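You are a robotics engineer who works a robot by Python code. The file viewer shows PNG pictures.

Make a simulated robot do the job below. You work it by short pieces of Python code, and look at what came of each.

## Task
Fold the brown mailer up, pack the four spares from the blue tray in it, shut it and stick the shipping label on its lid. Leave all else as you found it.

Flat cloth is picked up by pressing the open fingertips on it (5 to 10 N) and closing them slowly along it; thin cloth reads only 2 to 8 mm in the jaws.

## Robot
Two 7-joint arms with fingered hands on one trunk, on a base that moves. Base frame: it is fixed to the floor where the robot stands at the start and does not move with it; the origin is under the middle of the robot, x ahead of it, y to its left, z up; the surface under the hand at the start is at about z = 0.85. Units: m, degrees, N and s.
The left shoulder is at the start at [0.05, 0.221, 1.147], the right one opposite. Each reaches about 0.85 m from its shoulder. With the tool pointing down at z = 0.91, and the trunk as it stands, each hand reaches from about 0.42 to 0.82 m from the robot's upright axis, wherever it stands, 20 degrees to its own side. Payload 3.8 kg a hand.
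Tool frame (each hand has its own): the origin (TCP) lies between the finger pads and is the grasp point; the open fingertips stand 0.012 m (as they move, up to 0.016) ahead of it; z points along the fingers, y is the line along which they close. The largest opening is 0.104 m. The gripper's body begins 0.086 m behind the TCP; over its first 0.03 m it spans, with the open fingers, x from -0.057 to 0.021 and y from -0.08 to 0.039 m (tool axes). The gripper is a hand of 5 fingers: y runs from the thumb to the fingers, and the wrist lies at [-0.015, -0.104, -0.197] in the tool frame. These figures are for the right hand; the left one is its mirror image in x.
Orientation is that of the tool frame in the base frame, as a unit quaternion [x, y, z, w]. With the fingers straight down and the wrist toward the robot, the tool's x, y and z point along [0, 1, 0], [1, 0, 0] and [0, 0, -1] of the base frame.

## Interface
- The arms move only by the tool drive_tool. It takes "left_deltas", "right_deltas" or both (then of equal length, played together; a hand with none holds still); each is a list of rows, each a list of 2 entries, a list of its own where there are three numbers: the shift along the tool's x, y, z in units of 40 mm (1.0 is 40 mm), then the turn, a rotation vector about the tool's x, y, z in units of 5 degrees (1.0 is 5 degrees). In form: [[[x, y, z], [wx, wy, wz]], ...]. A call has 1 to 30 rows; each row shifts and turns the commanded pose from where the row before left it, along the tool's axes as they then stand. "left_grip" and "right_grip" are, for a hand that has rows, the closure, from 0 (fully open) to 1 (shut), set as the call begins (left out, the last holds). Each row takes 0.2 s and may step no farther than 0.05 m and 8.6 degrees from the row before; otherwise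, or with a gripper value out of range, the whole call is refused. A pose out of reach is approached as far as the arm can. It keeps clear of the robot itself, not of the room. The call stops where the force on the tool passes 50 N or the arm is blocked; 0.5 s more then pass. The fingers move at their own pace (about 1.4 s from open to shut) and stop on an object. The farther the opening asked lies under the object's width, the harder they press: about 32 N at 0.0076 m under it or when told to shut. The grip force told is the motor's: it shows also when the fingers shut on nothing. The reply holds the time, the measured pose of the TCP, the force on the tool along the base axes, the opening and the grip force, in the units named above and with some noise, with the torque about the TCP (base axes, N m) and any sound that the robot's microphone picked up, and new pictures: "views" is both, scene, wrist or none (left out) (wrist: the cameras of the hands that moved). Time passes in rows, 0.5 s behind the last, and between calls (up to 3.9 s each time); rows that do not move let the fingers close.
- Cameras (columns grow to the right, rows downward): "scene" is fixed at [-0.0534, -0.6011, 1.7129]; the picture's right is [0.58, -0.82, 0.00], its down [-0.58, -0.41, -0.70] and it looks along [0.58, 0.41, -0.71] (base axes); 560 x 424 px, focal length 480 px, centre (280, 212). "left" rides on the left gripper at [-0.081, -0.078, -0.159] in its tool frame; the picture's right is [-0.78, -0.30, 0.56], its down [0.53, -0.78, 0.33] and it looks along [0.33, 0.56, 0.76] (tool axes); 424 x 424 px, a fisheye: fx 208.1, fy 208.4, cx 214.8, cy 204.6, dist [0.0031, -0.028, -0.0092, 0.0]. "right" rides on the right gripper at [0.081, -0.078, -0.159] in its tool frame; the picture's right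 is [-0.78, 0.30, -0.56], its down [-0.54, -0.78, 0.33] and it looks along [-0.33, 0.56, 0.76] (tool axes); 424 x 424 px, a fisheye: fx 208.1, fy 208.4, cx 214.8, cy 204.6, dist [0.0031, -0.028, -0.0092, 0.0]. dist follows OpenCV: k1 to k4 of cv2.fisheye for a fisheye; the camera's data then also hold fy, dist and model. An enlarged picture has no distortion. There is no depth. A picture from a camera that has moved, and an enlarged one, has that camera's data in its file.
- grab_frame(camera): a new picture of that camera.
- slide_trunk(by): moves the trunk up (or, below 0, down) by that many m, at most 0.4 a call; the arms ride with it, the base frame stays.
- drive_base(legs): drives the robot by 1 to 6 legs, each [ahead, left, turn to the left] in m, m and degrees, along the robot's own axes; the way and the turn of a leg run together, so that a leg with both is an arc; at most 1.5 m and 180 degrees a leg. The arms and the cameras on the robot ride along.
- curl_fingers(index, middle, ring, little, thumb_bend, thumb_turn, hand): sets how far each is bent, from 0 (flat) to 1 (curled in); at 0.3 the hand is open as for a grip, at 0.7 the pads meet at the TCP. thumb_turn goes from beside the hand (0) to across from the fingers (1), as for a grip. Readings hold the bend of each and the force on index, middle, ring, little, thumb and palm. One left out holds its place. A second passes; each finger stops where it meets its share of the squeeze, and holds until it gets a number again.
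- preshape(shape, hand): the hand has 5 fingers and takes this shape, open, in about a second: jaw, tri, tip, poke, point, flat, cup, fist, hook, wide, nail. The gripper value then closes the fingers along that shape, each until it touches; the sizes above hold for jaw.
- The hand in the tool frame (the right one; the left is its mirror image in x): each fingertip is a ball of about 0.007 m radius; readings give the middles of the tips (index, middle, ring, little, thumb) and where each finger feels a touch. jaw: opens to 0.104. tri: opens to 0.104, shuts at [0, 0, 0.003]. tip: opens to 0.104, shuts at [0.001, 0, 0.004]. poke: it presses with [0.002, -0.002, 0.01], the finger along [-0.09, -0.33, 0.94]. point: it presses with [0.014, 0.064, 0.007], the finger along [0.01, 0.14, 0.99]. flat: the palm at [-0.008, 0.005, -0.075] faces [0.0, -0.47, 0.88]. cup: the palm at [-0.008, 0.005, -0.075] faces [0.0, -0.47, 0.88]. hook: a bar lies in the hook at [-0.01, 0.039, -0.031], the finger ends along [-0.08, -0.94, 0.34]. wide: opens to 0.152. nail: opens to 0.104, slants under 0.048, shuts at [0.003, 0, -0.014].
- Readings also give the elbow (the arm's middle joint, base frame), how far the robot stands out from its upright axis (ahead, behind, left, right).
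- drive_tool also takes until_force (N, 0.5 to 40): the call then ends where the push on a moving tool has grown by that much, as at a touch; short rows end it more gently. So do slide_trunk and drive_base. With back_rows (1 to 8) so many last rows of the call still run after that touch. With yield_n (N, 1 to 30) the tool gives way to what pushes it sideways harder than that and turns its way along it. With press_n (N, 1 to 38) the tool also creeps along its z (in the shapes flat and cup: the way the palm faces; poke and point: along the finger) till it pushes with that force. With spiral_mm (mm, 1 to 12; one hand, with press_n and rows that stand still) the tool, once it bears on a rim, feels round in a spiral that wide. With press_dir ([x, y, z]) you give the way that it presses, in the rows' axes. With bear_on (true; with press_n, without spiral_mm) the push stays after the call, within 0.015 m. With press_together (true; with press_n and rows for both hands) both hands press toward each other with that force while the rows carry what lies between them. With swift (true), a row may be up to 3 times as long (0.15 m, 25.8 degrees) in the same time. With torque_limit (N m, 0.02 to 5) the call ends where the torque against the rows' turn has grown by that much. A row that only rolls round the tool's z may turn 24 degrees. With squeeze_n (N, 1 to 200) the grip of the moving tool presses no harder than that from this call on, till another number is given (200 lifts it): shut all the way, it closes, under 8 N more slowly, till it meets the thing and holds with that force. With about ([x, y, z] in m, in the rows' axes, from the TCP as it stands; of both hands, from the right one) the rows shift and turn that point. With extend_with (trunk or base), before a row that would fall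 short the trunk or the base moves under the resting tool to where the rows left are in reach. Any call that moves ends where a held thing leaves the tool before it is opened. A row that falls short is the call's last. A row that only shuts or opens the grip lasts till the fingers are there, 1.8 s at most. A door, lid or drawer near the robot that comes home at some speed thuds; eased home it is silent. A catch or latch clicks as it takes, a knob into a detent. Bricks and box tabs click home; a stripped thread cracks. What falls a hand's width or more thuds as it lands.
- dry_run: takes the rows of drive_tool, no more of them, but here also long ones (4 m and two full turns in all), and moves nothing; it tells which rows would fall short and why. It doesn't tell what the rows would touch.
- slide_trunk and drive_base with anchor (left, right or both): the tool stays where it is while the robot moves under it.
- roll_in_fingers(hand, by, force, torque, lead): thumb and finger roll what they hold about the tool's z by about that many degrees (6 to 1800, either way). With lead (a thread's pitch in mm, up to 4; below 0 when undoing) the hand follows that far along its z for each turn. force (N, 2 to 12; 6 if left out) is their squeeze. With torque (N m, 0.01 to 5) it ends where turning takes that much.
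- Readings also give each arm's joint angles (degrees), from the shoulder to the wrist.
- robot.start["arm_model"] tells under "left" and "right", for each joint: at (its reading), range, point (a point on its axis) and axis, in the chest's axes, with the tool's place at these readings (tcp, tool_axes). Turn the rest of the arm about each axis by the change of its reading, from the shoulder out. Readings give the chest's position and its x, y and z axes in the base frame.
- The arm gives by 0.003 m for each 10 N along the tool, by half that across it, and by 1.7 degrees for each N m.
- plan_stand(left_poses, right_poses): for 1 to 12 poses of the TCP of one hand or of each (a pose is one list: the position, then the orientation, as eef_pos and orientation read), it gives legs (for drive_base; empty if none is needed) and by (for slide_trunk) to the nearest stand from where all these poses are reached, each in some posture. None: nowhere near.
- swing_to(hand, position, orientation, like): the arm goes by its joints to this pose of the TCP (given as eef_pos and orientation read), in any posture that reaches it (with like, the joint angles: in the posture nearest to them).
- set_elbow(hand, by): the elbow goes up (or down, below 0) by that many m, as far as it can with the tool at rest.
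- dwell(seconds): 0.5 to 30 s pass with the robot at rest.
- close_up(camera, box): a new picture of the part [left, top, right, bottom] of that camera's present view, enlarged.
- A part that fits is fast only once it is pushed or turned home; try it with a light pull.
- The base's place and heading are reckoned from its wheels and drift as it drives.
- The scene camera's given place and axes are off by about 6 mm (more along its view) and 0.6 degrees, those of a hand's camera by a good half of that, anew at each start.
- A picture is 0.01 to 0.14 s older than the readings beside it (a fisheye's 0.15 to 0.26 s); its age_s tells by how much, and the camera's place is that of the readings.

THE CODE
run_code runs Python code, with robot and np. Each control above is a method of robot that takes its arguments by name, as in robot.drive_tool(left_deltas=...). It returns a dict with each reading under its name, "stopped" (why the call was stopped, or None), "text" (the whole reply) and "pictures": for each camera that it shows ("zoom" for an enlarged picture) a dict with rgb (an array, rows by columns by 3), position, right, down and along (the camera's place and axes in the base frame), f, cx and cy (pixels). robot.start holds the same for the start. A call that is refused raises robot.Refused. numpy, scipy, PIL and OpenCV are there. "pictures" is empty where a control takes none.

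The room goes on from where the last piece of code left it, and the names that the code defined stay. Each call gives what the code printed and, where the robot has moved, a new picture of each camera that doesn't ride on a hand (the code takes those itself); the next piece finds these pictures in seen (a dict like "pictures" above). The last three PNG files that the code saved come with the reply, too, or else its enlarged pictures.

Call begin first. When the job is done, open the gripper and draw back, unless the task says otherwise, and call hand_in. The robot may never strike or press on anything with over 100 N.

Request:
begin()

```text
The code runs in /workdir/runs/start0.
time_s: 0.0
left_eef_pos: [0.4132, 0.3784, 1.0537]
left_orientation: [0.707, 0.707, 0.0, 0.0]
left_force: [0.1, -0.3, -0.7]
left_wrist_torque: [-0.01, 0.0, 0.02]
left_grip_width: 0.1036
left_grip_force: 0.1
left_shape: jaw
left_bend: [0.3, 0.3, 0.3, 0.3, 0.3, 0.97]
left_finger forces: [0.1, 0.1, 0.1, 0.1, 0.0, 0.0]
left_fingertips: [[-0.0058, 0.0578, 0.0031], [0.0106, 0.059, 0.0045], [0.0278, 0.0593, 0.0008], [0.0427, 0.0568, -0.0186], [0.0005, -0.0585, 0.0017]]
left_joint angles: [24.2, 49.8, 25.5, 127.9, 58.8, -111.1, 15.6]
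left_elbow: [0.1243, 0.4529, 0.9821]
right_eef_pos: [0.43, 0.0295, 1.0578]
right_orientation: [0.707, 0.707, 0.0, 0.0]
right_force: [-0.2, 0.7, 0.2]
right_wrist_torque: [0.02, 0.01, -0.01]
right_grip_width: 0.1035
right_grip_force: 0.0
right_shape: jaw
right_bend: [0.3, 0.3, 0.3, 0.3, 0.3, 0.97]
right_finger forces: [0.0, 0.0, 0.1, 0.0, 0.0, 0.0]
right_fingertips: [[0.0071, 0.0578, 0.0031], [-0.0115, 0.0582, 0.0043], [-0.0279, 0.059, -0.0004], [-0.0432, 0.0576, -0.0187], [0.0003, -0.0582, 0.0023]]
right_joint angles: [99.6, 21.3, -72.5, 116.4, -119.0, 106.2, -94.3]
right_elbow: [0.3322, -0.3018, 1.1627]
trunk travel left (down, up): [-0.225, 0.231]
robot x, y, heading: [-0.0026, -0.003, -0.3]
stands out: [0.506, 0.316, 0.527, 0.362]
chest position: [0.011, 0.001, 1.1523]
chest axes: [[0.99, 0.0, -0.1411], [0.0, 1.0, -0.0001], [0.1411, 0.0001, 0.99]]
at 0 s; pictures: scene
```

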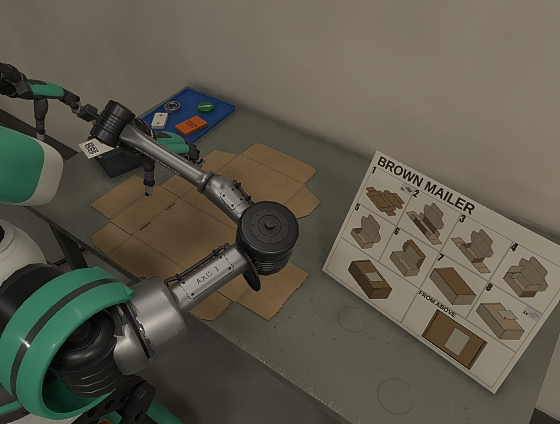

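```python
from PIL import Image
import json
def save(p,name,scale=1):
    im=Image.fromarray(np.asarray(p['rgb']).astype(np.uint8))
    if scale!=1: im=im.resize((int(im.width*scale),int(im.height*scale)),Image.LANCZOS)
    im.save(name)
r=robot.close_up(camera='scene',box=[320,140,560,400])
print(r['text'])
save(r['pictures']['zoom'],'card.png')
print({k:(v if k!='rgb' else v.shape) for k,v in r['pictures']['zoom'].items()})
for c in ['left','right']:
    r=robot.grab_frame(camera=c)
    save(r['pictures'][c],c+'.png',2)
    print({k:(v if k!='rgb' else v.shape) for k,v in r['pictures'][c].items()})
print(robot.start.keys())
print(robot.start['arm_model'])
```

```text
1.63 times; it has an f, cx and cy of its own
{'position': array([-0.0534, -0.6011,  1.7129]), 'right': array([ 0.578, -0.816,  0.   ]), 'down': array([-0.5788, -0.41  , -0.7049]), 'along': array([ 0.5752,  0.4075, -0.7093]), 'f': 782.3, 'cx': 103.4, 'cy': 117.4, 'age_s': 0.099, 'rgb': (424, 560, 3)}
{'position': array([0.3349, 0.2964, 1.2118]), 'right': array([-0.2975, -0.7763, -0.5557]), 'down': array([-0.7773,  0.5349, -0.3311]), 'along': array([ 0.5543,  0.3335, -0.7626]), 'f': 208.1, 'cx': 214.8, 'cy': 204.6, 'fy': 208.4, 'dist': array([ 0.0031, -0.028 , -0.0092,  0.    ]), 'model': 'fisheye', 'age_s': 0.203, 'rgb': (424, 424, 3)}
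{'position': array([0.351 , 0.1114, 1.2161]), 'right': array([ 0.2961, -0.7758,  0.5571]), 'down': array([-0.7773, -0.5348, -0.3315]), 'along': array([ 0.5551, -0.3349, -0.7614]), 'f': 208.1, 'cx': 214.8, 'cy': 204.6, 'fy': 208.4, 'dist': array([ 0.0031, -0.028 , -0.0092,  0.    ]), 'model': 'fisheye', 'age_s': 0.201, 'rgb': (424, 424, 3)}
dict_keys(['stopped', 'text', 'time_s', 'left_eef_pos', 'left_orientation', 'left_force', 'left_wrist_torque', 'left_grip_width', 'left_grip_force', 'left_shape', 'left_bend', 'left_finger forces', 'left_fingertips', 'left_joint angles', 'left_elbow', 'right_eef_pos', 'right_orientation', 'right_force', 'right_wrist_torque', 'right_grip_width', 'right_grip_force', 'right_shape', 'right_bend', 'right_finger forces', 'right_fingertips', 'right_joint angles', 'right_elbow', 'trunk travel left (down, up)', 'robot x, y, heading', 'stands out', 'chest position', 'chest axes', 'pictures', 'arm_model'])
{'left': {'at': [24.24, 49.82, 25.49, 127.88, 58.77, -111.06, 15.56], 'range': [[-66.0, 170.0], [-23.0, 147.0], [-147.0, 147.0], [2.0, 144.0], [-164.0, 164.0], [-115.0, 115.0], [-172.0, 172.0]], 'point': [[0.0397, 0.152, 0.0002], [0.0397, 0.221, 0.0003], [0.0629, 0.2879, -0.0513], [0.1374, 0.4523, -0.1517], [0.196, 0.449, -0.0598], [0.2808, 0.3932, 0.1388], [0.3198, 0.3932, 0.1]], 'axis': [[0.0, -1.0, -0.0001], [0.9117, 0.0, 0.4108], [-0.265, -0.7641, 0.5882], [0.6757, -0.5823, -0.4521], [-0.3802, 0.2501, -0.8904], [-0.1898, -0.9634, -0.1895], [-0.7081, 0.0005, 0.7061]], 'slides': [False, False, False, False, False, False, False], 'tcp': [0.412, 0.3781, -0.0418], 'tool_axes': [[0.0004, 1.0, -0.0004], [0.9901, -0.0003, 0.1405], [0.1405, -0.0005, -0.9901]]}, 'right': {'at': [99.62, 21.33, -72.54, 116.44, -118.95, 106.21, -94.26], 'range': [[-66.0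, 170.0], [-23.0, 147.0], [-147.0, 147.0], [2.0, 144.0], [-164.0, 164.0], [-115.0, 115.0], [-172.0, 172.0]], 'point': [[0.0397, -0.1522, 0.0002], [0.0397, -0.2212, 0.0002], [0.1202, -0.2531, 0.0139], [0.3165, -0.3011, 0.0562], [0.3292, -0.1986, 0.0909], [0.2963, 0.015, 0.1462], [0.3352, 0.015, 0.1074]], 'axis': [[0.0, -1.0, -0.0001], [0.1673, 0.0001, -0.9859], [0.9184, -0.3637, 0.1558], [-0.2672, -0.2797, 0.9222], [-0.1476, 0.9575, 0.2476], [-0.7039, 0.0741, -0.7064], [0.7084, 0.0002, -0.7058]], 'slides': [False, False, False, False, False, False, False], 'tcp': [0.4275, 0.03, -0.0344], 'tool_axes': [[-0.0002, 1.0, 0.0], [0.99, 0.0002, 0.141], [0.141, 0.0, -0.99]]}}
at 0 s; pictures: card.png, left.png, right.png
```

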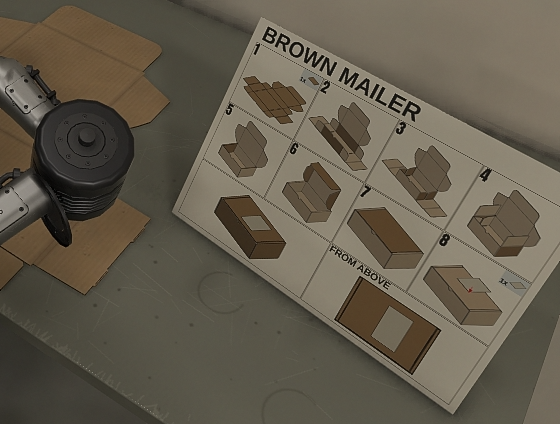

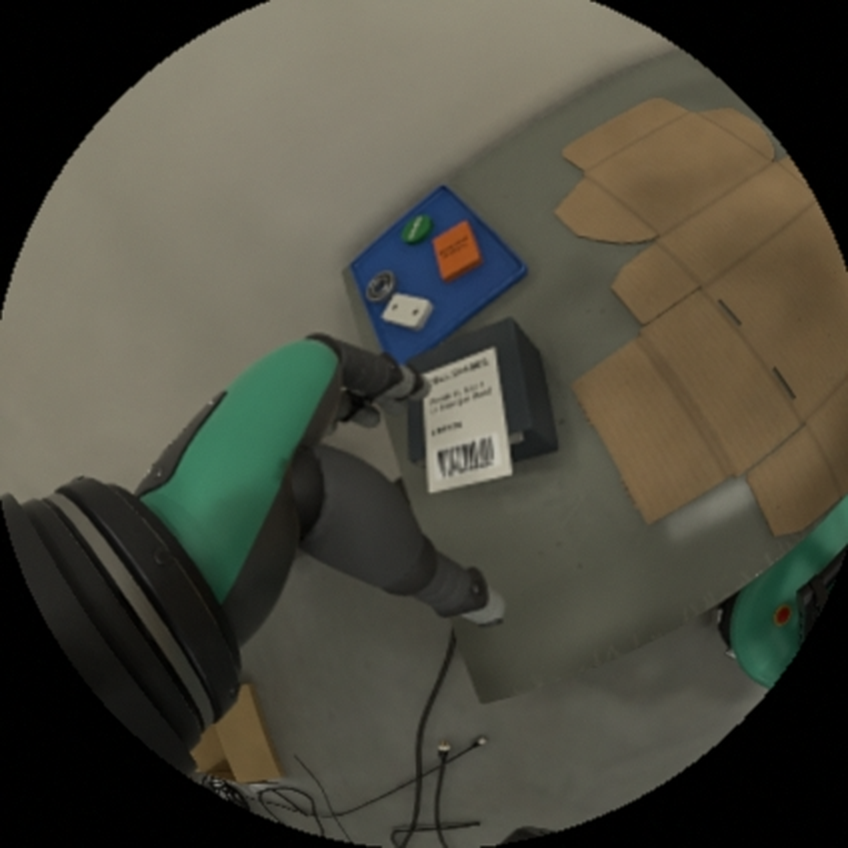

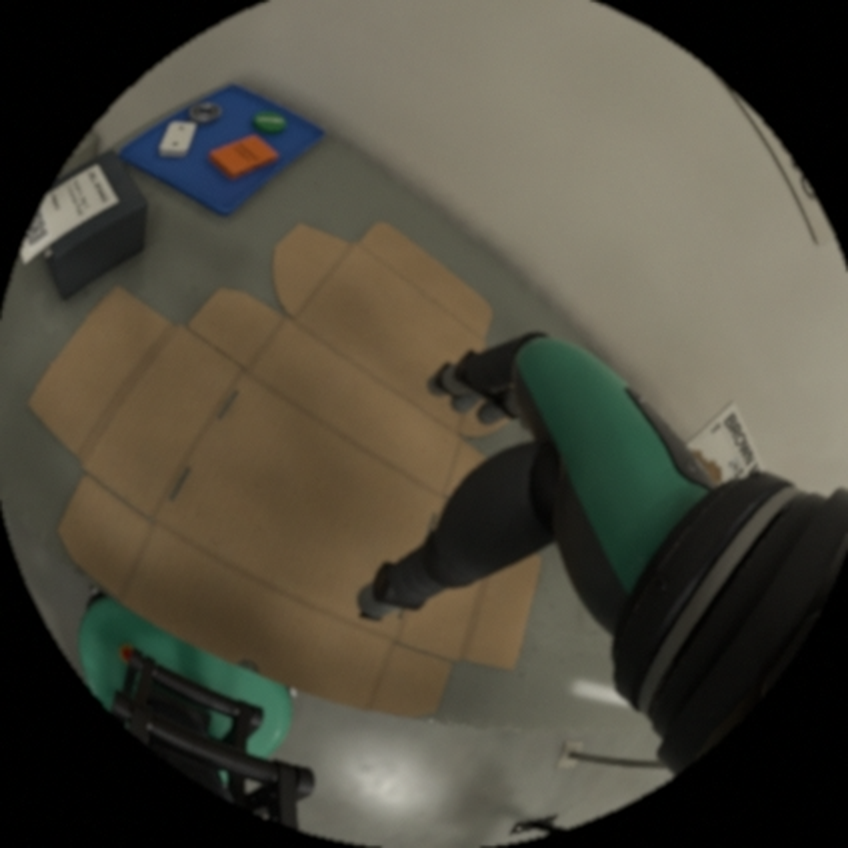

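```python
import cv2
def zoom(cam,box):
    return robot.close_up(camera=cam,box=box)['pictures']['zoom']
def montage(ps,name,cols=2,scale=1):
    ims=[np.asarray(p['rgb'] if isinstance(p,dict) else p).astype(np.uint8) for p in ps]
    h=max(i.shape[0] for i in ims); w=max(i.shape[1] for i in ims)
    rows=(len(ims)+cols-1)//cols
    M=np.zeros((rows*h,cols*w,3),np.uint8)
    for k,i in enumerate(ims):
        r,c=divmod(k,cols); M[r*h:r*h+i.shape[0],c*w:c*w+i.shape[1]]=i
    im=Image.fromarray(M)
    if scale!=1: im=im.resize((int(im.width*scale),int(im.height*scale)),Image.LANCZOS)
    im.save(name)
cs=[(386,200),(424,221),(468,244),(524,278),(366,232),(407,256),(455,286),(503,322),(370,280),(453,336)]
Z=[zoom('scene',[x-40,y-30,min(x+40,560),y+30]) for x,y in cs]
montage(Z[:4],'a.png',scale=1.3); montage(Z[4:8],'b.png',scale=1.3); montage(Z[8:],'c.png',scale=1.3)
```

```text
at 0 s; pictures: a.png, b.png, c.png
```

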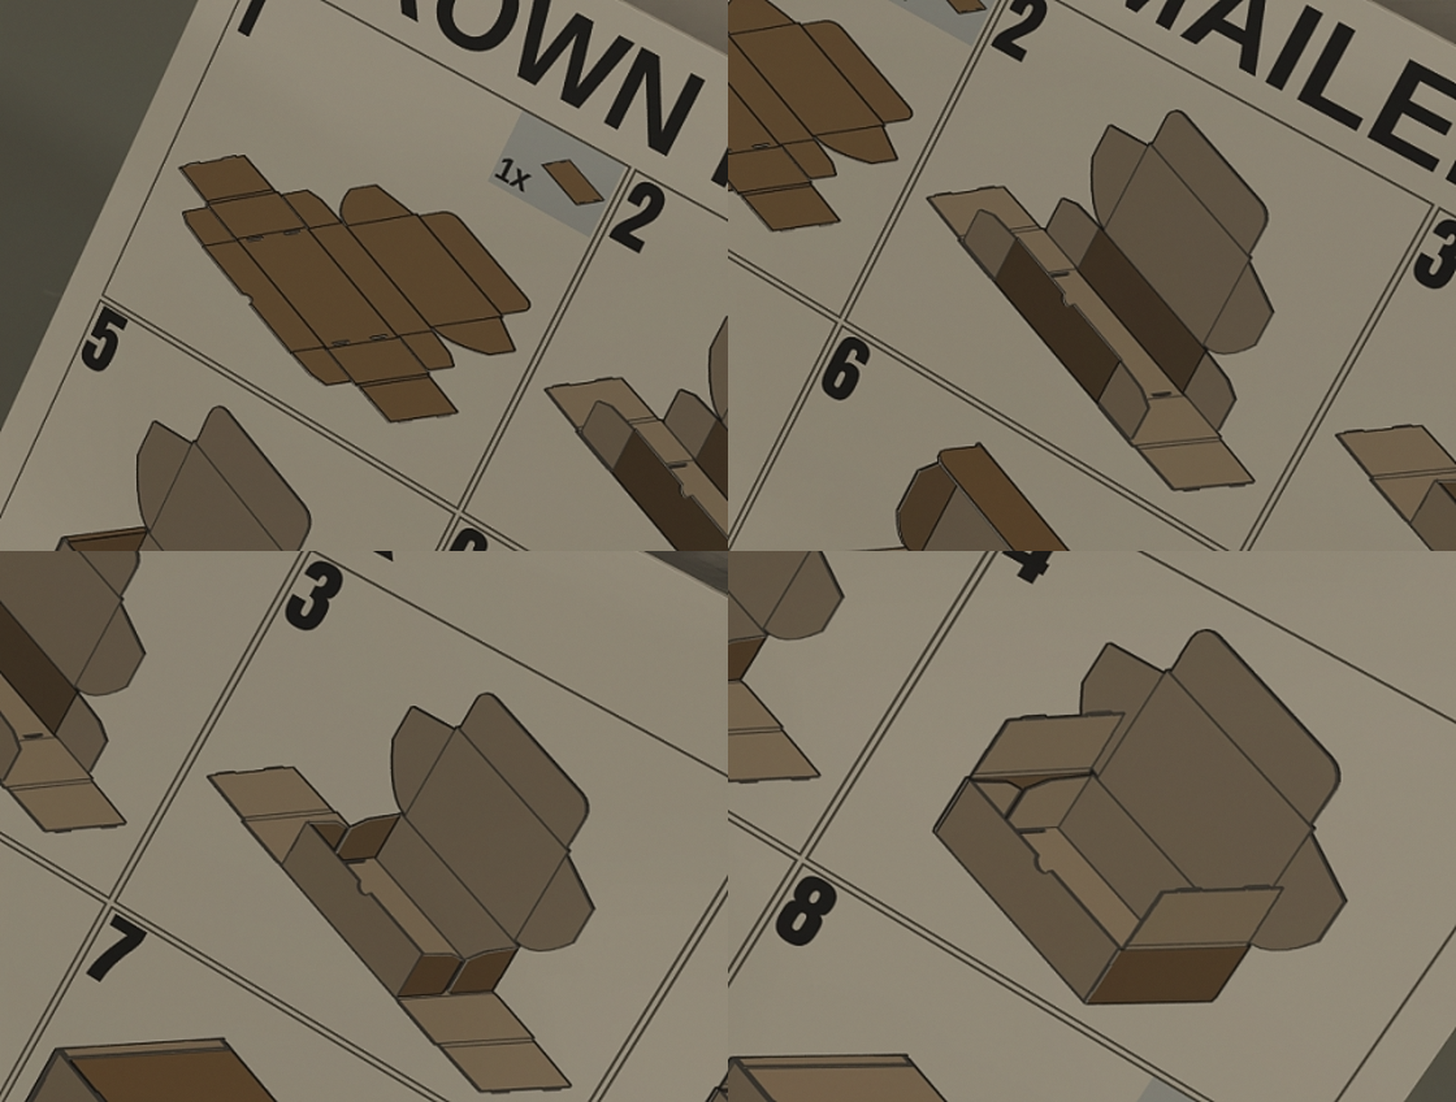

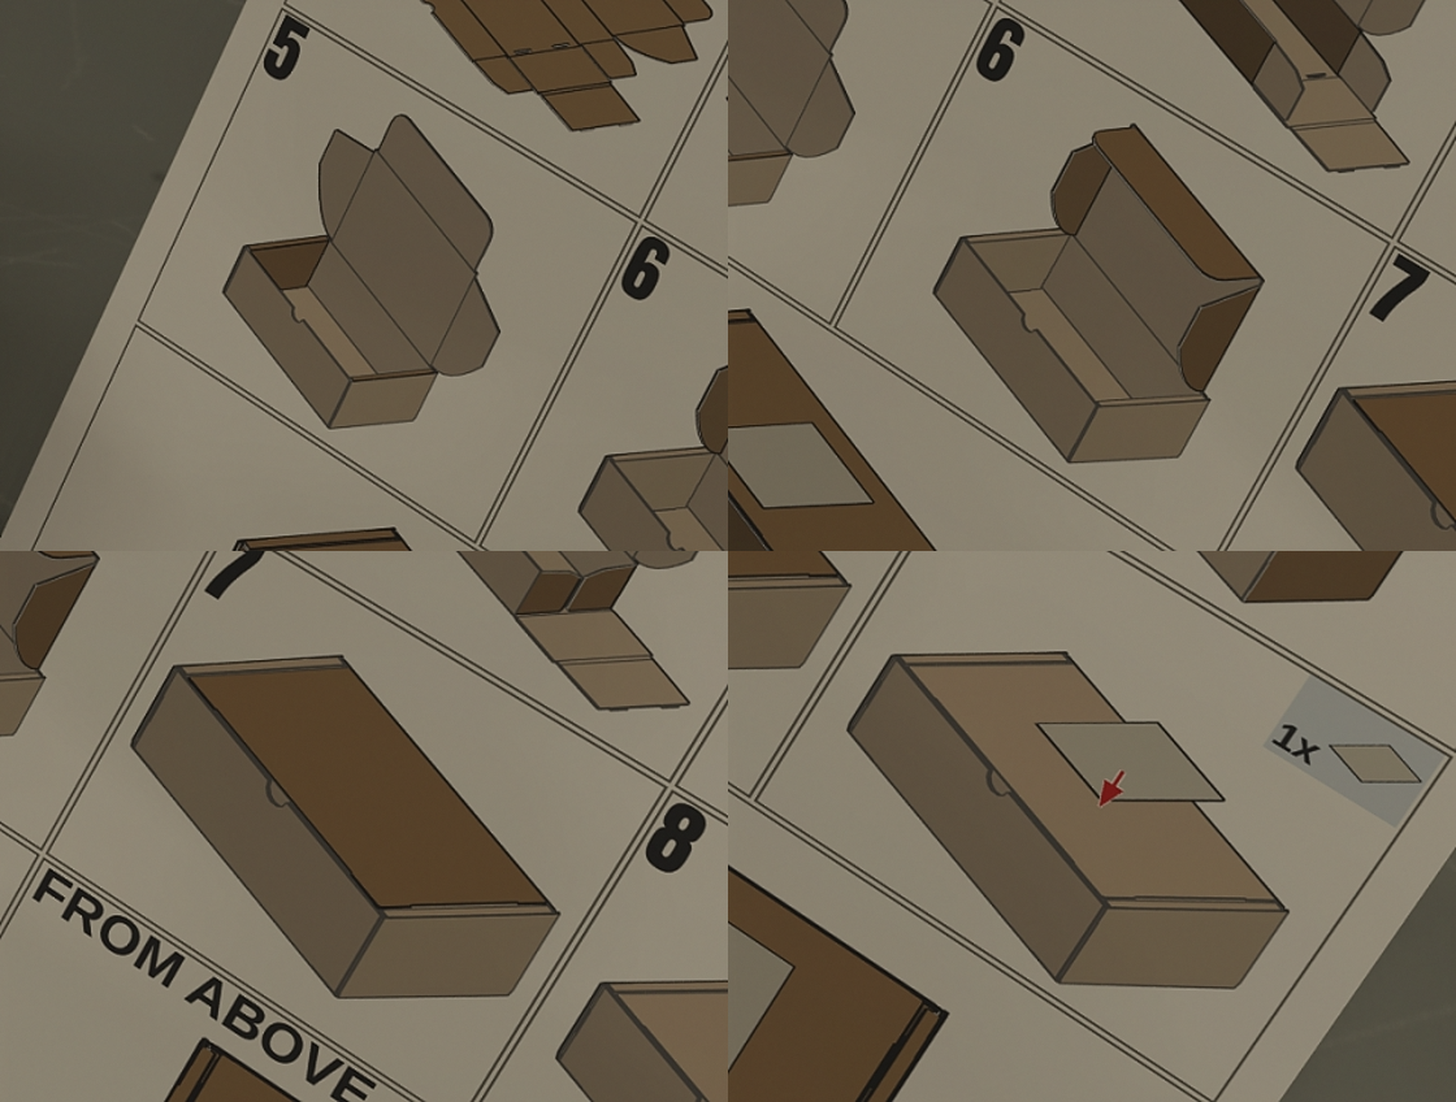

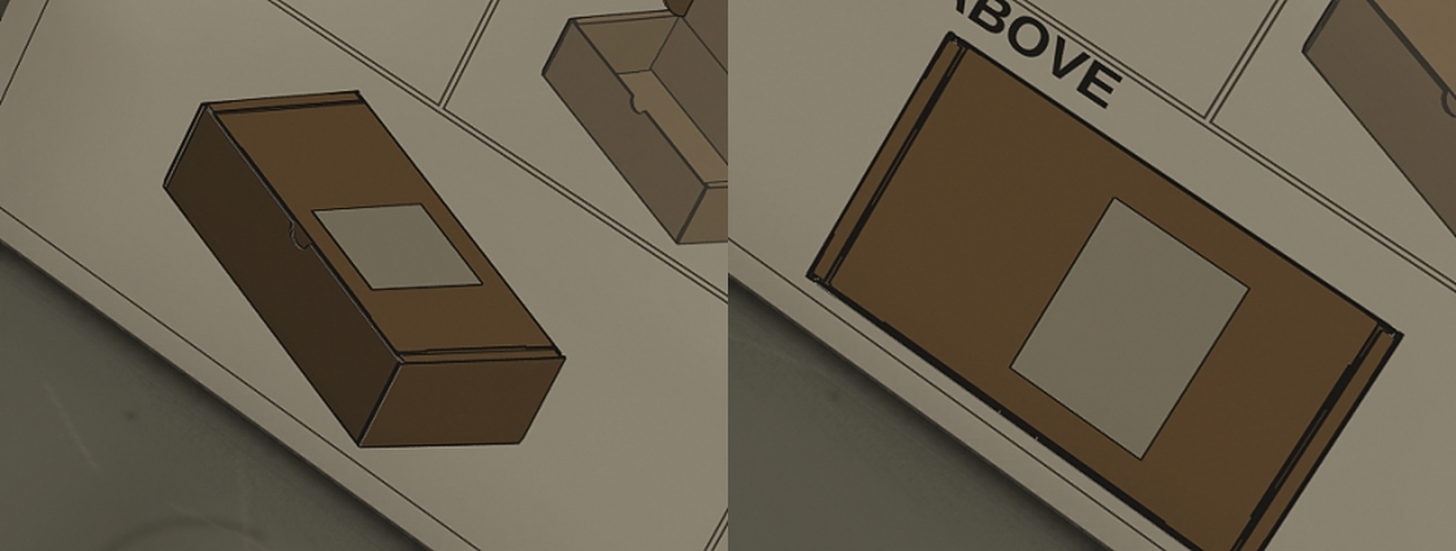

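```python
import time
lib = r'''
import numpy as np, cv2
from PIL import Image, ImageDraw
from scipy.spatial.transform import Rotation as Rot, Slerp
def A(*x): return np.array(x,float) if len(x)>1 else np.array(x[0],float)
def unit(v): v=np.array(v,float); return v/np.linalg.norm(v)
def proj(p,P):
    P=np.asarray(P,float); d=P-np.asarray(p['position'])
    x=d@np.asarray(p['right']); y=d@np.asarray(p['down']); z=d@np.asarray(p['along'])
    if p.get('model')=='fisheye':
        r=np.hypot(x,y)+1e-12; th=np.arctan2(r,z); k=p['dist']
        td=th*(1+k[0]*th**2+k[1]*th**4+k[2]*th**6+k[3]*th**8)
        u=p['f']*td*x/r+p['cx']; v=p.get('fy',p['f'])*td*y/r+p['cy']
        bad=th>1.25
        u=np.where(bad,-1e4,u); v=np.where(bad,-1e4,v)
    else:
        zz=np.where(z>1e-4,z,1e-9)
        u=p['f']*x/zz+p['cx']; v=p.get('fy',p['f'])*y/zz+p['cy']
    return np.stack([u,v],-1)
def ray(p,u,v):
    x=(u-p['cx'])/p['f']; y=(v-p['cy'])/p.get('fy',p['f'])
    if p.get('model')=='fisheye':
        td=np.hypot(x,y)+1e-12; th=td; k=p['dist']
        for i in range(30):
            th=td/(1+k[0]*th**2+k[1]*th**4+k[2]*th**6+k[3]*th**8)
        d=np.array([np.sin(th)*x/td,np.sin(th)*y/td,np.cos(th)])
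    else: d=unit([x,y,1])
    return unit(d[0]*np.asarray(p['right'])+d[1]*np.asarray(p['down'])+d[2]*np.asarray(p['along']))
def hit(p,u,v,z=0.85):
    d=ray(p,u,v); o=np.asarray(p['position']); return o+d*(z-o[2])/d[2]
def tri(*obs):
    M=np.zeros((3,3)); b=np.zeros(3)
    for p,u,v in obs:
        d=ray(p,u,v); Q=np.eye(3)-np.outer(d,d); M+=Q; b+=Q@np.asarray(p['position'])
    X=np.linalg.solve(M,b)
    res=[np.linalg.norm(np.cross(X-np.asarray(p['position']),ray(p,u,v))) for p,u,v in obs]
    return X,np.round(res,4)
def ortho(p,x0,x1,y0,y1,z=0.85,res=0.001,grid=0.05,gain=1.4):
    xs=np.arange(x1,x0,-res); ys=np.arange(y1,y0,-res)
    X,Y=np.meshgrid(xs,ys,indexing='ij')
    uv=proj(p,np.stack([X,Y,np.full_like(X,z)],-1)).astype(np.float32)
    im=cv2.remap(np.asarray(p['rgb']).astype(np.uint8),uv[...,0],uv[...,1],cv2.INTER_CUBIC)
    im=np.clip(im.astype(float)*gain,0,255).astype(np.uint8)
    if grid:
        ov=im.copy()
        for gx in np.arange(np.ceil(x0/grid)*grid,x1,grid):
            r=int(round((x1-gx)/res)); cv2.line(ov,(0,r),(im.shape[1],r),(0,255,255),1)
        for gy in np.arange(np.ceil(y0/grid)*grid,y1,grid):
            c=int(round((y1-gy)/res)); cv2.line(ov,(c,0),(c,im.shape[0]),(0,255,255),1)
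        im=cv2.addWeighted(ov,0.25,im,0.75,0)
        for gx in np.arange(np.ceil(x0/grid)*grid,x1,grid):
            r=int(round((x1-gx)/res)); cv2.putText(im,'%.2f'%gx,(2,r-2),cv2.FONT_HERSHEY_SIMPLEX,0.4,(255,255,0),1)
        for gy in np.arange(np.ceil(y0/grid)*grid,y1,grid):
            c=int(round((y1-gy)/res)); cv2.putText(im,'%.2f'%gy,(c+2,12),cv2.FONT_HERSHEY_SIMPLEX,0.4,(255,255,0),1)
    return im
def sv(im,name,scale=1,gain=1):
    if isinstance(im,dict): im=im['rgb']
    im=np.clip(np.asarray(im).astype(float)*gain,0,255).astype(np.uint8)
    im=Image.fromarray(im)
    if scale!=1: im=im.resize((int(im.width*scale),int(im.height*scale)),Image.LANCZOS)
    im.save(name)
'''
open('lib.py','w').write(lib); exec(lib)
pr=robot.grab_frame(camera='right')['pictures']['right']
pl=robot.grab_frame(camera='left')['pictures']['left']
ps=robot.grab_frame(camera='scene')['pictures']['scene']
sv(ortho(pr,0.2,0.95,-0.45,0.65),'a.png'); sv(ortho(pl,0.2,0.95,-0.45,0.65),'b.png'); sv(ortho(ps,0.2,0.95,-0.45,0.65),'c.png')
```

```text
at 0 s; pictures: a.png, b.png, c.png
```

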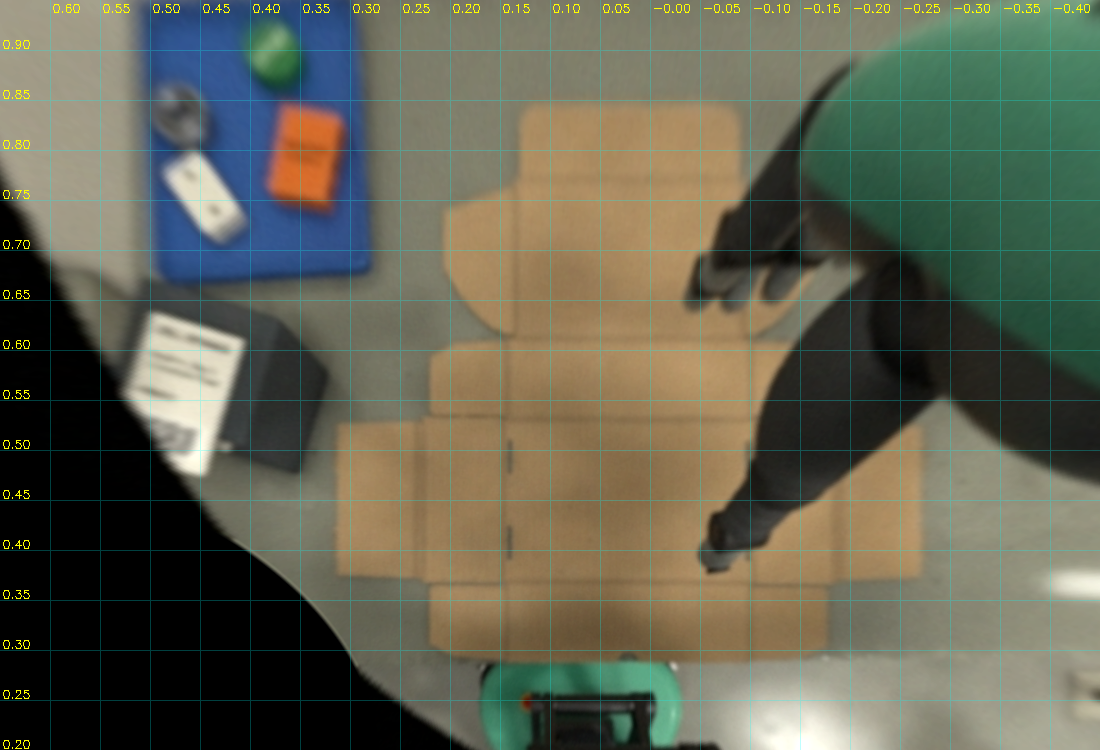

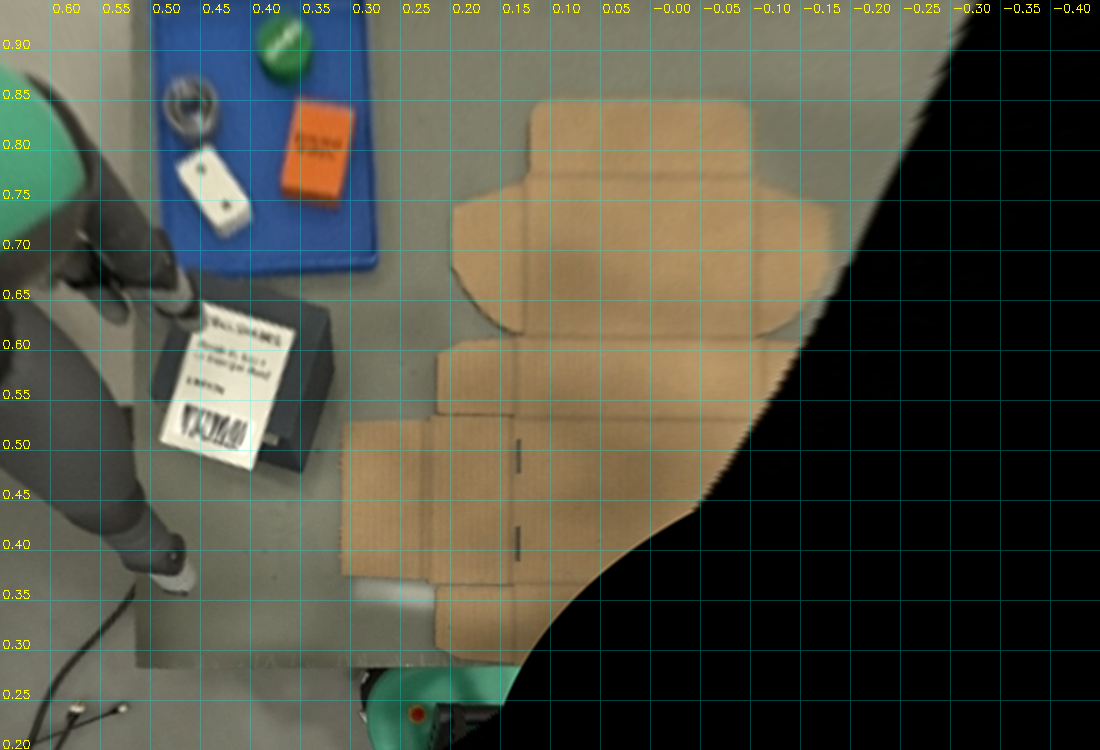

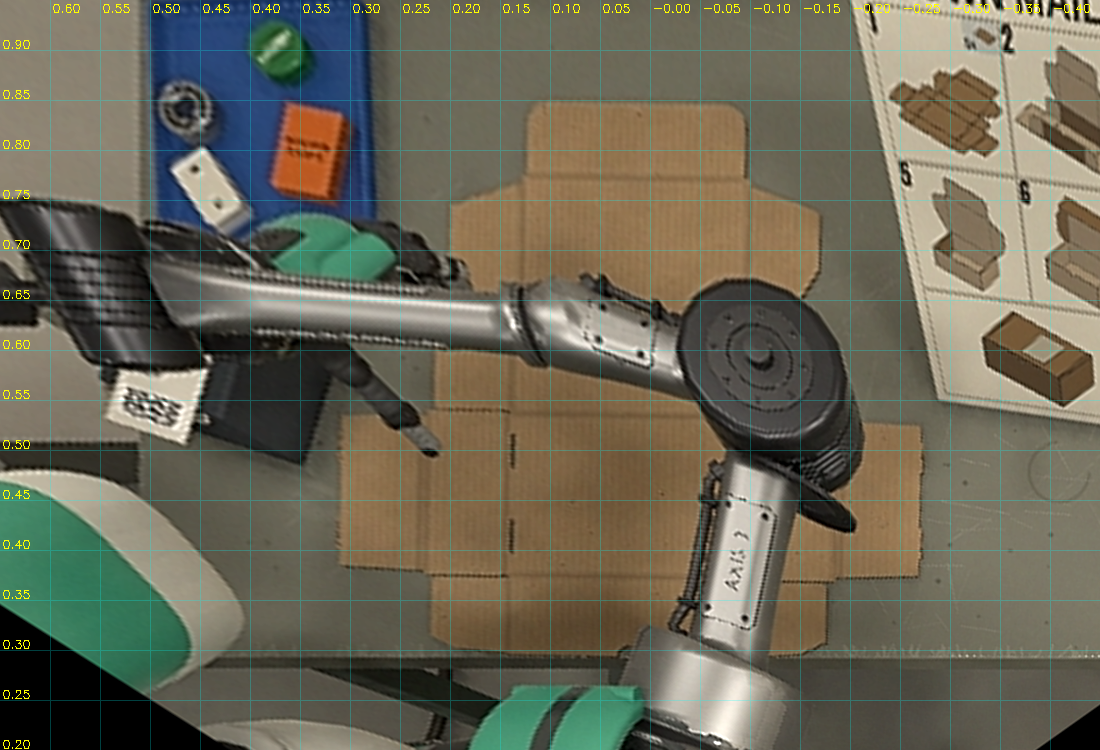

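```python
lib2 = r'''
S={}
def upd(r,quiet=True):
    for k,v in r.items():
        if k not in ('pictures','text'): S[k]=v
    S['text']=r.get('text')
    return r
def pose(h):
    return np.array(S[h+'_eef_pos'],float), Rot.from_quat(S[h+'_orientation']).as_matrix()
def tips(h):
    p,R=pose(h); return p+np.array(S[h+'_fingertips'])@R.T
def Rz(a): return Rot.from_euler('z',a,degrees=True).as_matrix()
def Ry(a): return Rot.from_euler('y',a,degrees=True).as_matrix()
def Rx(a): return Rot.from_euler('x',a,degrees=True).as_matrix()
DOWN=np.array([[0,1,0],[1,0,0],[0,0,-1.]]).T
def quat(R): return Rot.from_matrix(R).as_quat().tolist()
def interp(p0,R0,p1,R1,step=0.02,ang=6,n=None,pt=None):
    # pt: tool-frame point that is to go in a straight line
    pt=np.zeros(3) if pt is None else np.array(pt,float)
    rv=Rot.from_matrix(R0.T@R1).as_rotvec(); a=np.degrees(np.linalg.norm(rv))
    q0=p0+R0@pt; q1=p1+R1@pt
    if n is None: n=max(1,int(np.ceil(max(np.linalg.norm(p1-p0)/step,np.linalg.norm(q1-q0)/step,a/ang)-1e-6)))
    out=[]
    for i in range(1,n+1):
        R=R0@Rot.from_rotvec(rv*i/n).as_matrix()
        out.append((q0+(q1-q0)*i/n-R@pt,R))
    return out
def torows(p,R,ws):
    rows=[]
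    for p1,R1 in ws:
        rows.append([(R.T@(p1-p)/0.04).tolist(),(np.degrees(Rot.from_matrix(R.T@R1).as_rotvec())/5).tolist()])
        p,R=p1,R1
    return rows
ZR=[[0,0,0],[0,0,0]]
def brief(h,r=None):
    p,R=pose(h)
    print(h,'p',np.round(p,4),'z',np.round(R[:,2],2),'y',np.round(R[:,1],2),'F',S[h+'_force'],'w',S[h+'_grip_width'],'ff',S[h+'_finger forces'],'J',np.round(S[h+'_joint angles']).astype(int).tolist())
KNOWN=('time_s','left_','right_','trunk travel','robot x','stands out','chest ')
def extra(r):
    t=[l for l in r['text'].split('\n') if l.strip() and not l.startswith(KNOWN)]
    if t: print('  >>',' | '.join(t))
    elif r.get('stopped'): print('  STOPPED',r['stopped'])
def play(h,ws,grip=None,start=None,show=True,**kw):
    p,R=pose(h) if start is None else start
    rows=torows(p,R,ws); r=None
    for i in range(0,len(rows),30):
        a={h+'_deltas':rows[i:i+30]}
        if grip is not None: a[h+'_grip']=grip
        r=upd(robot.drive_tool(**a,**kw)); extra(r)
        if r.get('stopped'): break
    if show: brief(h)
    return r
def path(h,wps,step=0.02,ang=6,pt=None,start=None):
    p,R=pose(h) if start is None else start; ws=[]
    for w in wps:
        p1=p if w[0] is None else np.array(w[0],float); R1=R if w[1] is None else w[1]
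        ws+=interp(p,R,p1,R1,step,ang,pt=pt); p,R=p1,R1
    return ws
def go(h,p=None,R=None,step=0.03,ang=7,pt=None,grip=None,**kw):
    return play(h,path(h,[(p,R)],step,ang,pt),grip=grip,**kw)
def rel(h,d,step=0.02,**kw):
    p,R=pose(h); return go(h,p+np.array(d,float),R,step=step,**kw)
def dry(h,wps):
    p,R=pose(h); ws=[(np.array(w[0],float),w[1]) for w in wps]
    r=robot.dry_run(**{h+'_deltas':torows(p,R,ws)}); return r['text']
def grab(c): return robot.grab_frame(camera=c)['pictures'][c]
def zoom(c,box): return robot.close_up(camera=c,box=[int(round(b)) for b in box])['pictures']['zoom']
def zoomat(c,P,half=50,p=None):
    p=grab(c) if p is None else p
    u,v=proj(p,P); H,W=p['rgb'].shape[:2]; hw=half*W/H
    u=min(max(u,hw),W-hw); v=min(max(v,half),H-half)
    return zoom(c,[u-hw,v-half,u+hw,v+half])
def montage(ps,name,cols=2,scale=1,gain=1.3):
    ims=[np.asarray(p['rgb'] if isinstance(p,dict) else p).astype(np.uint8) for p in ps]
    h=max(i.shape[0] for i in ims); w=max(i.shape[1] for i in ims)
    rows=(len(ims)+cols-1)//cols
    M=np.zeros((rows*h,cols*w,3),np.uint8)
    for k,i in enumerate(ims):
        r,c=divmod(k,cols); M[r*h:r*h+i.shape[0],c*w:c*w+i.shape[1]]=i
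    sv(M,name,scale,gain)
'''
open('lib2.py','w').write(lib2); exec(lib2)
upd(robot.start)
np.set_printoptions(precision=4,suppress=True,linewidth=160)
Z=[zoomat('left',[0.55,0.41,0.9],55,pl),zoomat('left',[0.45,0.25,0.85],55,pl),zoomat('left',[0.8,0.4,0.86],55,pl),zoomat('left',[0.68,0.17,0.85],45,pl)]
montage(Z,'a.png',scale=1.4)
Z=[zoomat('scene',[0.42,-0.22,0.85],40,ps),zoomat('scene',[0.42,0.25,0.85],40,ps),zoomat('scene',[0.78,-0.05,0.85],40,ps),zoomat('scene',[0.53,0.42,0.9],36,ps)]
montage(Z,'b.png',scale=1.2)
```

```text
at 0 s; pictures: a.png, b.png
```

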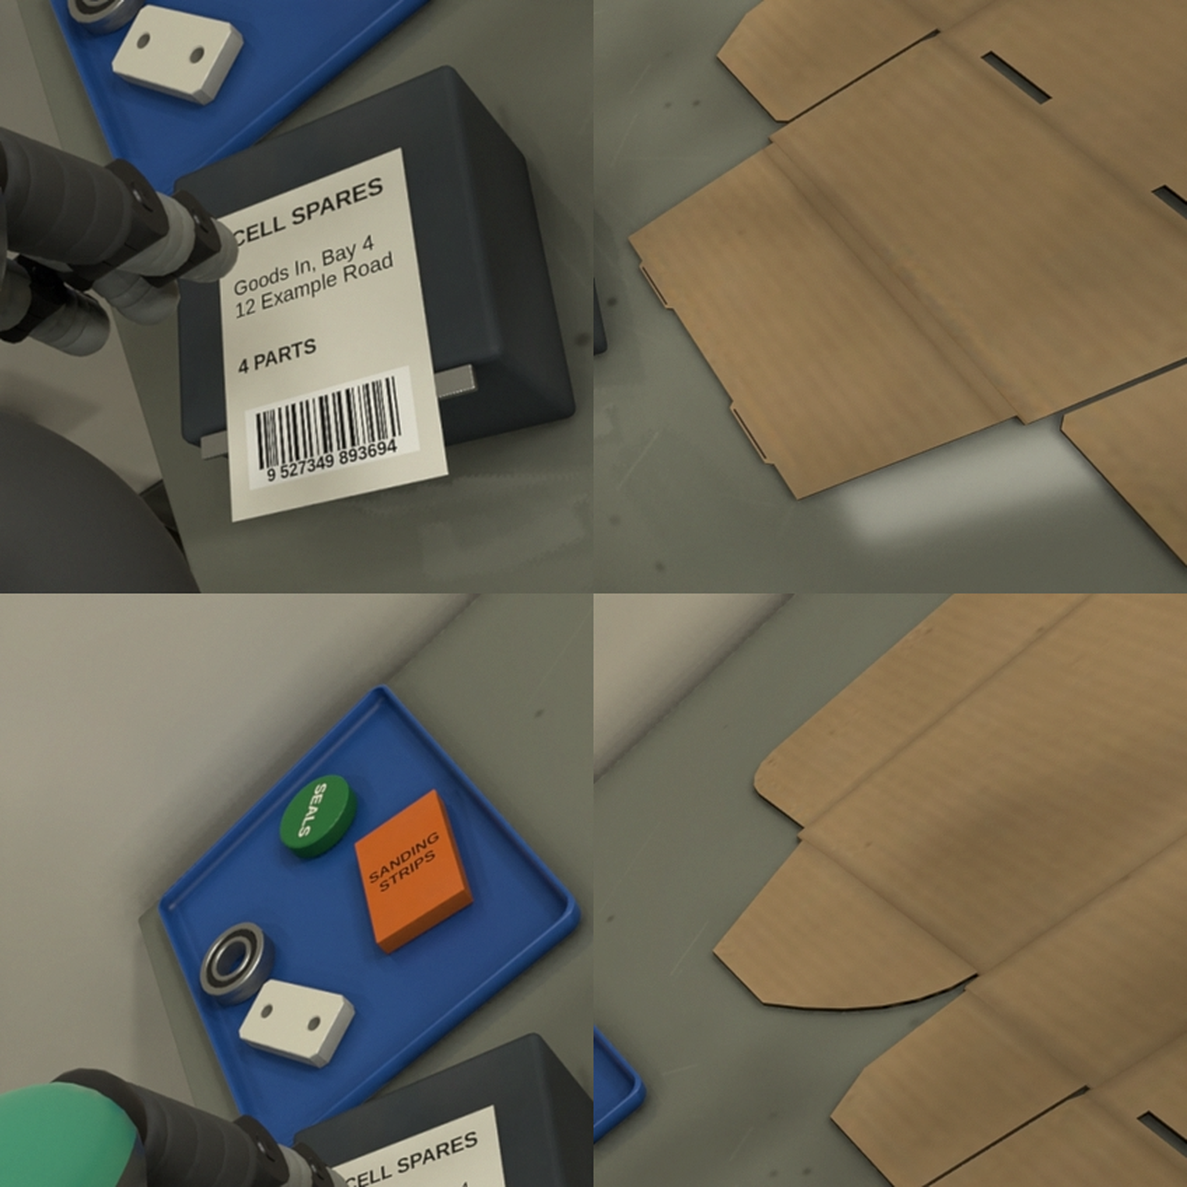

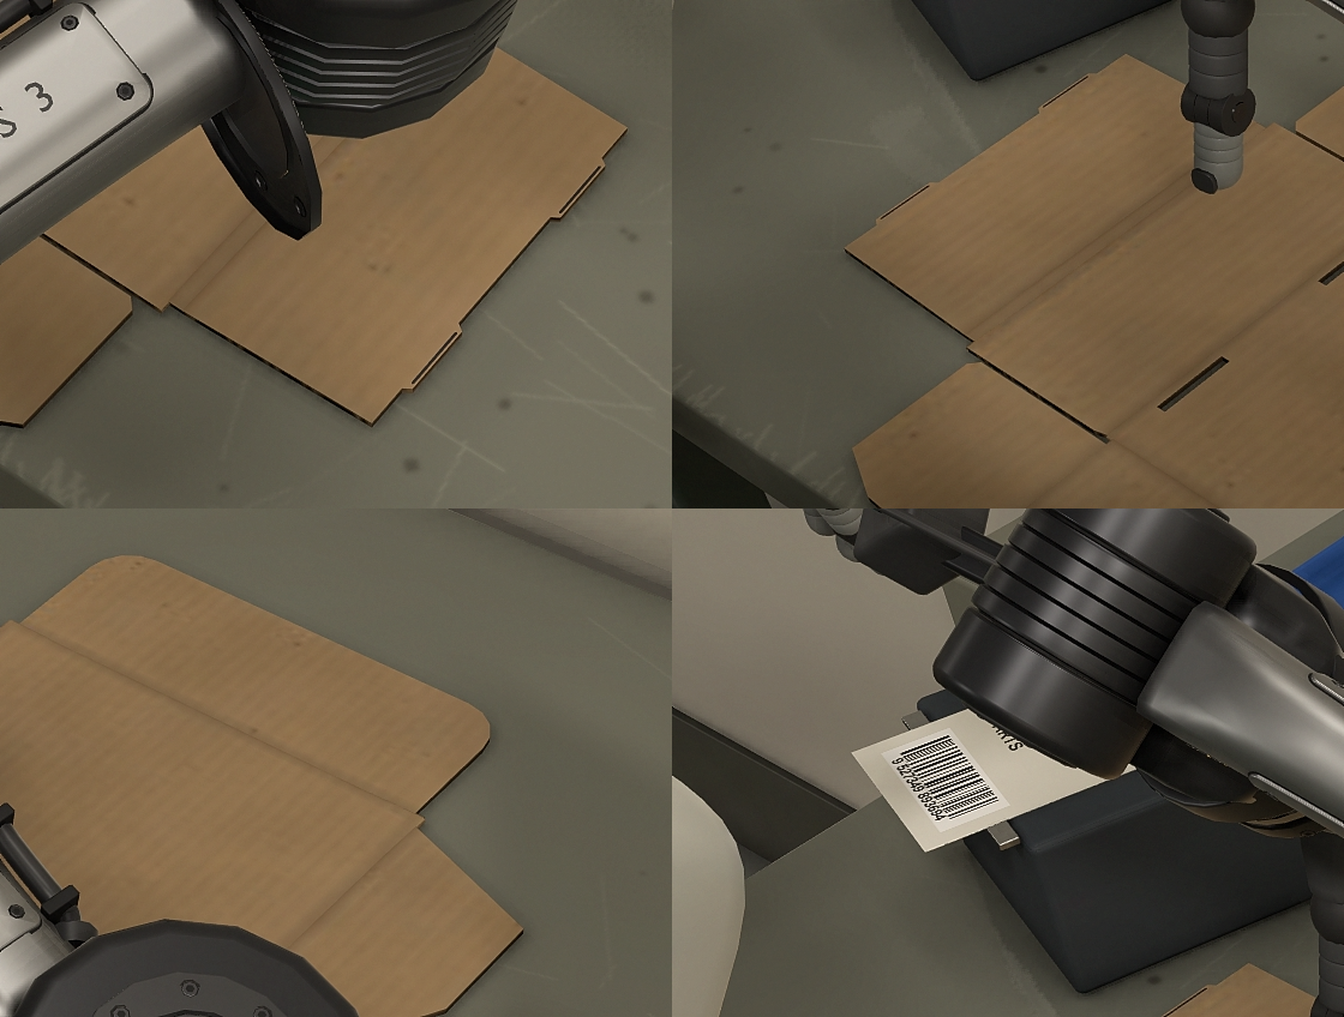

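```python
P0={'left':pl,'right':pr,'scene':ps}
r=upd(robot.slide_trunk(by=0.2)); print(r['text'])
montage([grab('left'),grab('right')],'a.png',scale=1.7)
```

```text
time_s: 3.0
left_eef_pos: [0.4137, 0.3782, 1.2522]
left_orientation: [0.708, 0.706, 0.0, -0.001]
left_force: [0.6, -0.3, -0.5]
left_wrist_torque: [-0.01, 0.0, 0.0]
left_grip_width: 0.1036
left_grip_force: 0.1
left_shape: jaw
left_bend: [0.3, 0.3, 0.3, 0.3, 0.3, 0.97]
left_finger forces: [0.1, 0.0, 0.1, 0.0, 0.0, 0.1]
left_fingertips: [[-0.0058, 0.0578, 0.0031], [0.0106, 0.059, 0.0045], [0.0278, 0.0593, 0.0008], [0.0427, 0.0568, -0.0186], [0.0005, -0.0585, 0.0017]]
left_joint angles: [20.0, 54.2, 16.2, 121.3, 58.3, -103.5, 16.8]
left_elbow: [0.0925, 0.4626, 1.2096]
right_eef_pos: [0.4298, 0.0301, 1.2568]
right_orientation: [0.707, 0.707, -0.002, 0.001]
right_force: [-1.2, -0.1, 0.1]
right_wrist_torque: [-0.01, 0.02, -0.01]
right_grip_width: 0.1035
right_grip_force: 0.1
right_shape: jaw
right_bend: [0.3, 0.3, 0.3, 0.3, 0.3, 0.97]
right_finger forces: [0.0, 0.0, 0.0, 0.1, 0.0, 0.1]
right_fingertips: [[0.0071, 0.0578, 0.0031], [-0.0115, 0.0582, 0.0043], [-0.0279, 0.059, -0.0004], [-0.0432, 0.0576, -0.0187], [0.0003, -0.0582, 0.0023]]
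right_joint angles: [101.3, 23.1, -83.9, 109.9, -113.8, 93.9, -95.3]
right_elbow: [0.2864, -0.3084, 1.4097]
trunk travel left (down, up): [-0.425, 0.031]
robot x, y, heading: [-0.0026, -0.003, -0.3]
stands out: [0.506, 0.316, 0.538, 0.362]
chest position: [-0.0279, -0.0001, 1.3553]
chest axes: [[1.0, 0.0, -0.0039], [0.0, 1.0, -0.0002], [0.0039, 0.0002, 1.0]]
at 3 s; pictures: scene, a.png
```

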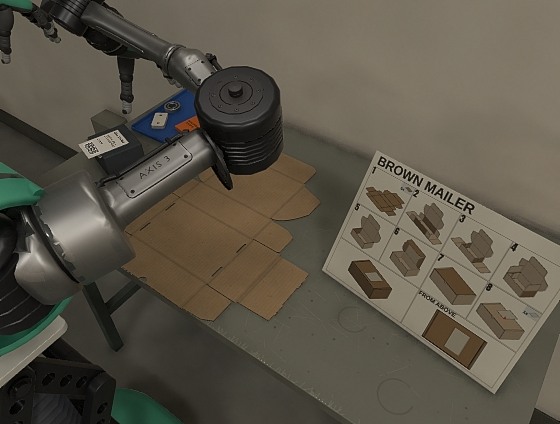

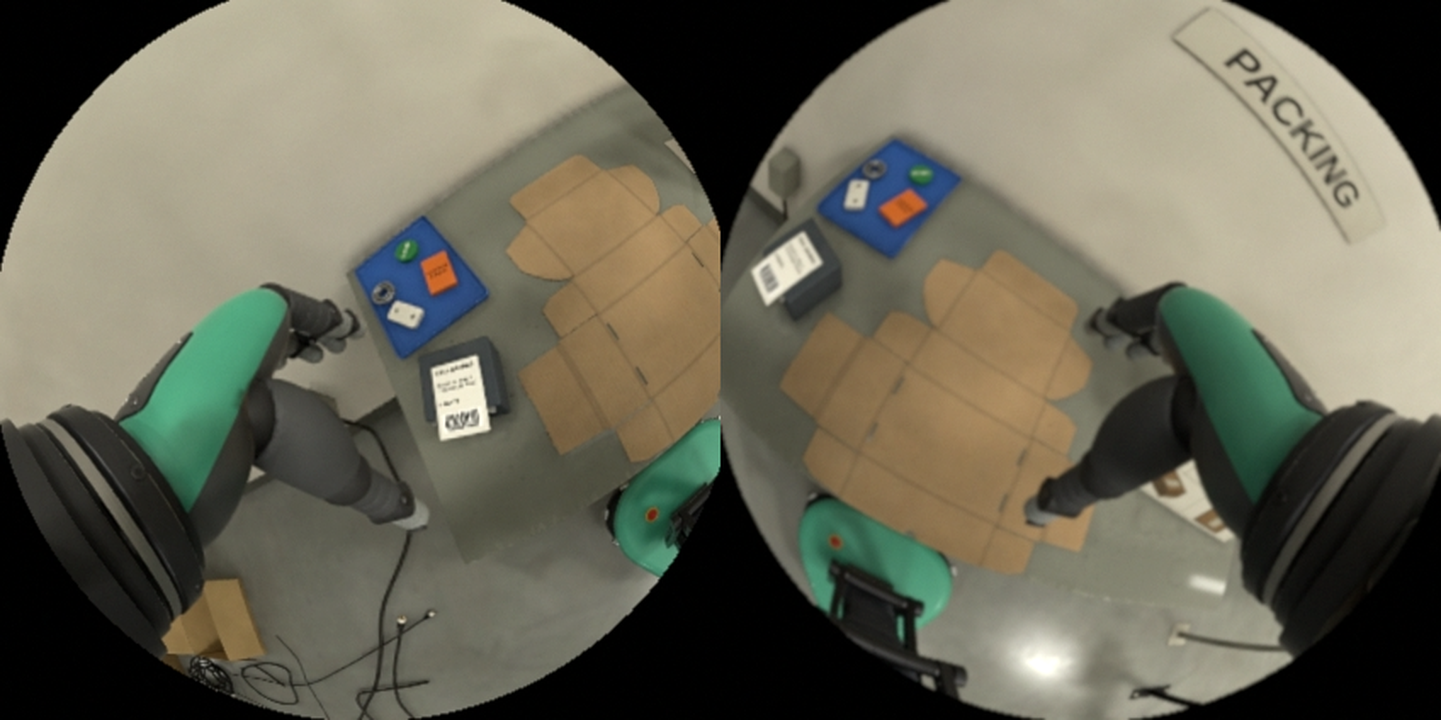

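```python
lib3 = r'''
from scipy.optimize import least_squares
AM=robot.start['arm_model']
def chest():
    return np.array(S['chest position'],float), np.array(S['chest axes'],float).T
def fk_c(h,q):
    m=AM[h]; T=np.eye(4); pts=[]
    for i in range(7):
        a=unit(m['axis'][i]); pt=np.array(m['point'][i])
        pts.append(T[:3,:3]@pt+T[:3,3])
        R=Rot.from_rotvec(a*np.radians(q[i]-m['at'][i])).as_matrix()
        Ti=np.eye(4); Ti[:3,:3]=R; Ti[:3,3]=pt-R@pt
        T=T@Ti
    return T[:3,:3]@np.array(m['tcp'])+T[:3,3], T[:3,:3]@np.array(m['tool_axes']).T, np.array(pts)
def fk(h,q,ch=None):
    c,C=chest() if ch is None else ch
    p,R,pts=fk_c(h,q); return c+C@p, C@R, c+pts@C.T
def ik(h,p,R,q0=None,ch=None,margin=3,w=0.00003):
    rg=np.array(AM[h]['range']); lo=rg[:,0]+margin; hi=rg[:,1]-margin
    q0=np.array(S[h+'_joint angles'] if q0 is None else q0,float); q0=np.clip(q0,lo+0.01,hi-0.01)
    def f(q):
        a,B,_=fk(h,q,ch)
        return np.r_[a-p,0.2*Rot.from_matrix(R.T@B).as_rotvec(),w*(q-q0)]
    s=least_squares(f,q0,bounds=(lo,hi),x_scale=30,max_nfev=60)
    return s.x, np.linalg.norm(s.fun[:6])
def iks(h,p,R,n=10,ch=None,seed=0):
    rg=np.array(AM[h]['range']); rs=np.random.RandomState(seed); out=[]
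    for i in range(n):
        q0=None if i==0 else rg[:,0]+(rg[:,1]-rg[:,0])*(0.15+0.7*rs.rand(7))
        q,e=ik(h,np.array(p,float),R,q0,ch)
        if e<0.003:
            out.append((np.round(q).astype(int).tolist(),np.round(fk(h,q,ch)[2][3],2).tolist(),int(min((q-rg[:,0]).min(),(rg[:,1]-q).min()))))
    return out
'''
open('lib3.py','w').write(lib3); exec(lib3)
for h in ['left','right']:
    p,R,pts=fk(h,S[h+'_joint angles']); print(p,pose(h)[0],np.abs(R-pose(h)[1]).max()); print(pts)
print(dry('right',[([0.45,-0.2,1.12],DOWN)]))
go('right',[0.45,-0.2,1.12],DOWN)
```

```text
[0.4139 0.3779 1.252 ] [0.4137 0.3782 1.2522] 0.0019233863415315815
[[0.0118 0.1519 1.3553]
 [0.0118 0.2209 1.3554]
 [0.0291 0.2919 1.3071]
 [0.0941 0.4625 1.2105]
 [0.1751 0.456  1.2831]
 [0.3098 0.3931 1.4494]
 [0.3429 0.3931 1.4055]]
[0.4301 0.03   1.2572] [0.4298 0.0301 1.2568] 0.0027874445074938738
[[ 0.0118 -0.1523  1.3554]
 [ 0.0118 -0.2213  1.3554]
 [ 0.0909 -0.2557  1.3709]
 [ 0.2861 -0.3088  1.4124]
 [ 0.3184 -0.2063  1.4304]
 [ 0.3259  0.0154  1.4546]
 [ 0.3589  0.0153  1.4107]]
every row is in reach
right fingertips at the last pose, as now bent (base frame): [[0.508, -0.193, 1.117], [0.509, -0.21, 1.116], [0.509, -0.227, 1.12], [0.507, -0.242, 1.139], [0.391, -0.199, 1.118]]
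  >> right joints allow a turn about the tool's z of: [310.0, -40.0]
right p [ 0.4494 -0.201   1.1176] z [-0.  0. -1.] y [ 1.  0. -0.] F [0.4, -0.1, -0.4] w 0.1035 ff [0.0, 0.0, 0.0, 0.0, 0.0, 0.0] J [86, 68, -93, 126, -129, 68, -113]
at 5 s; pictures: scene
```

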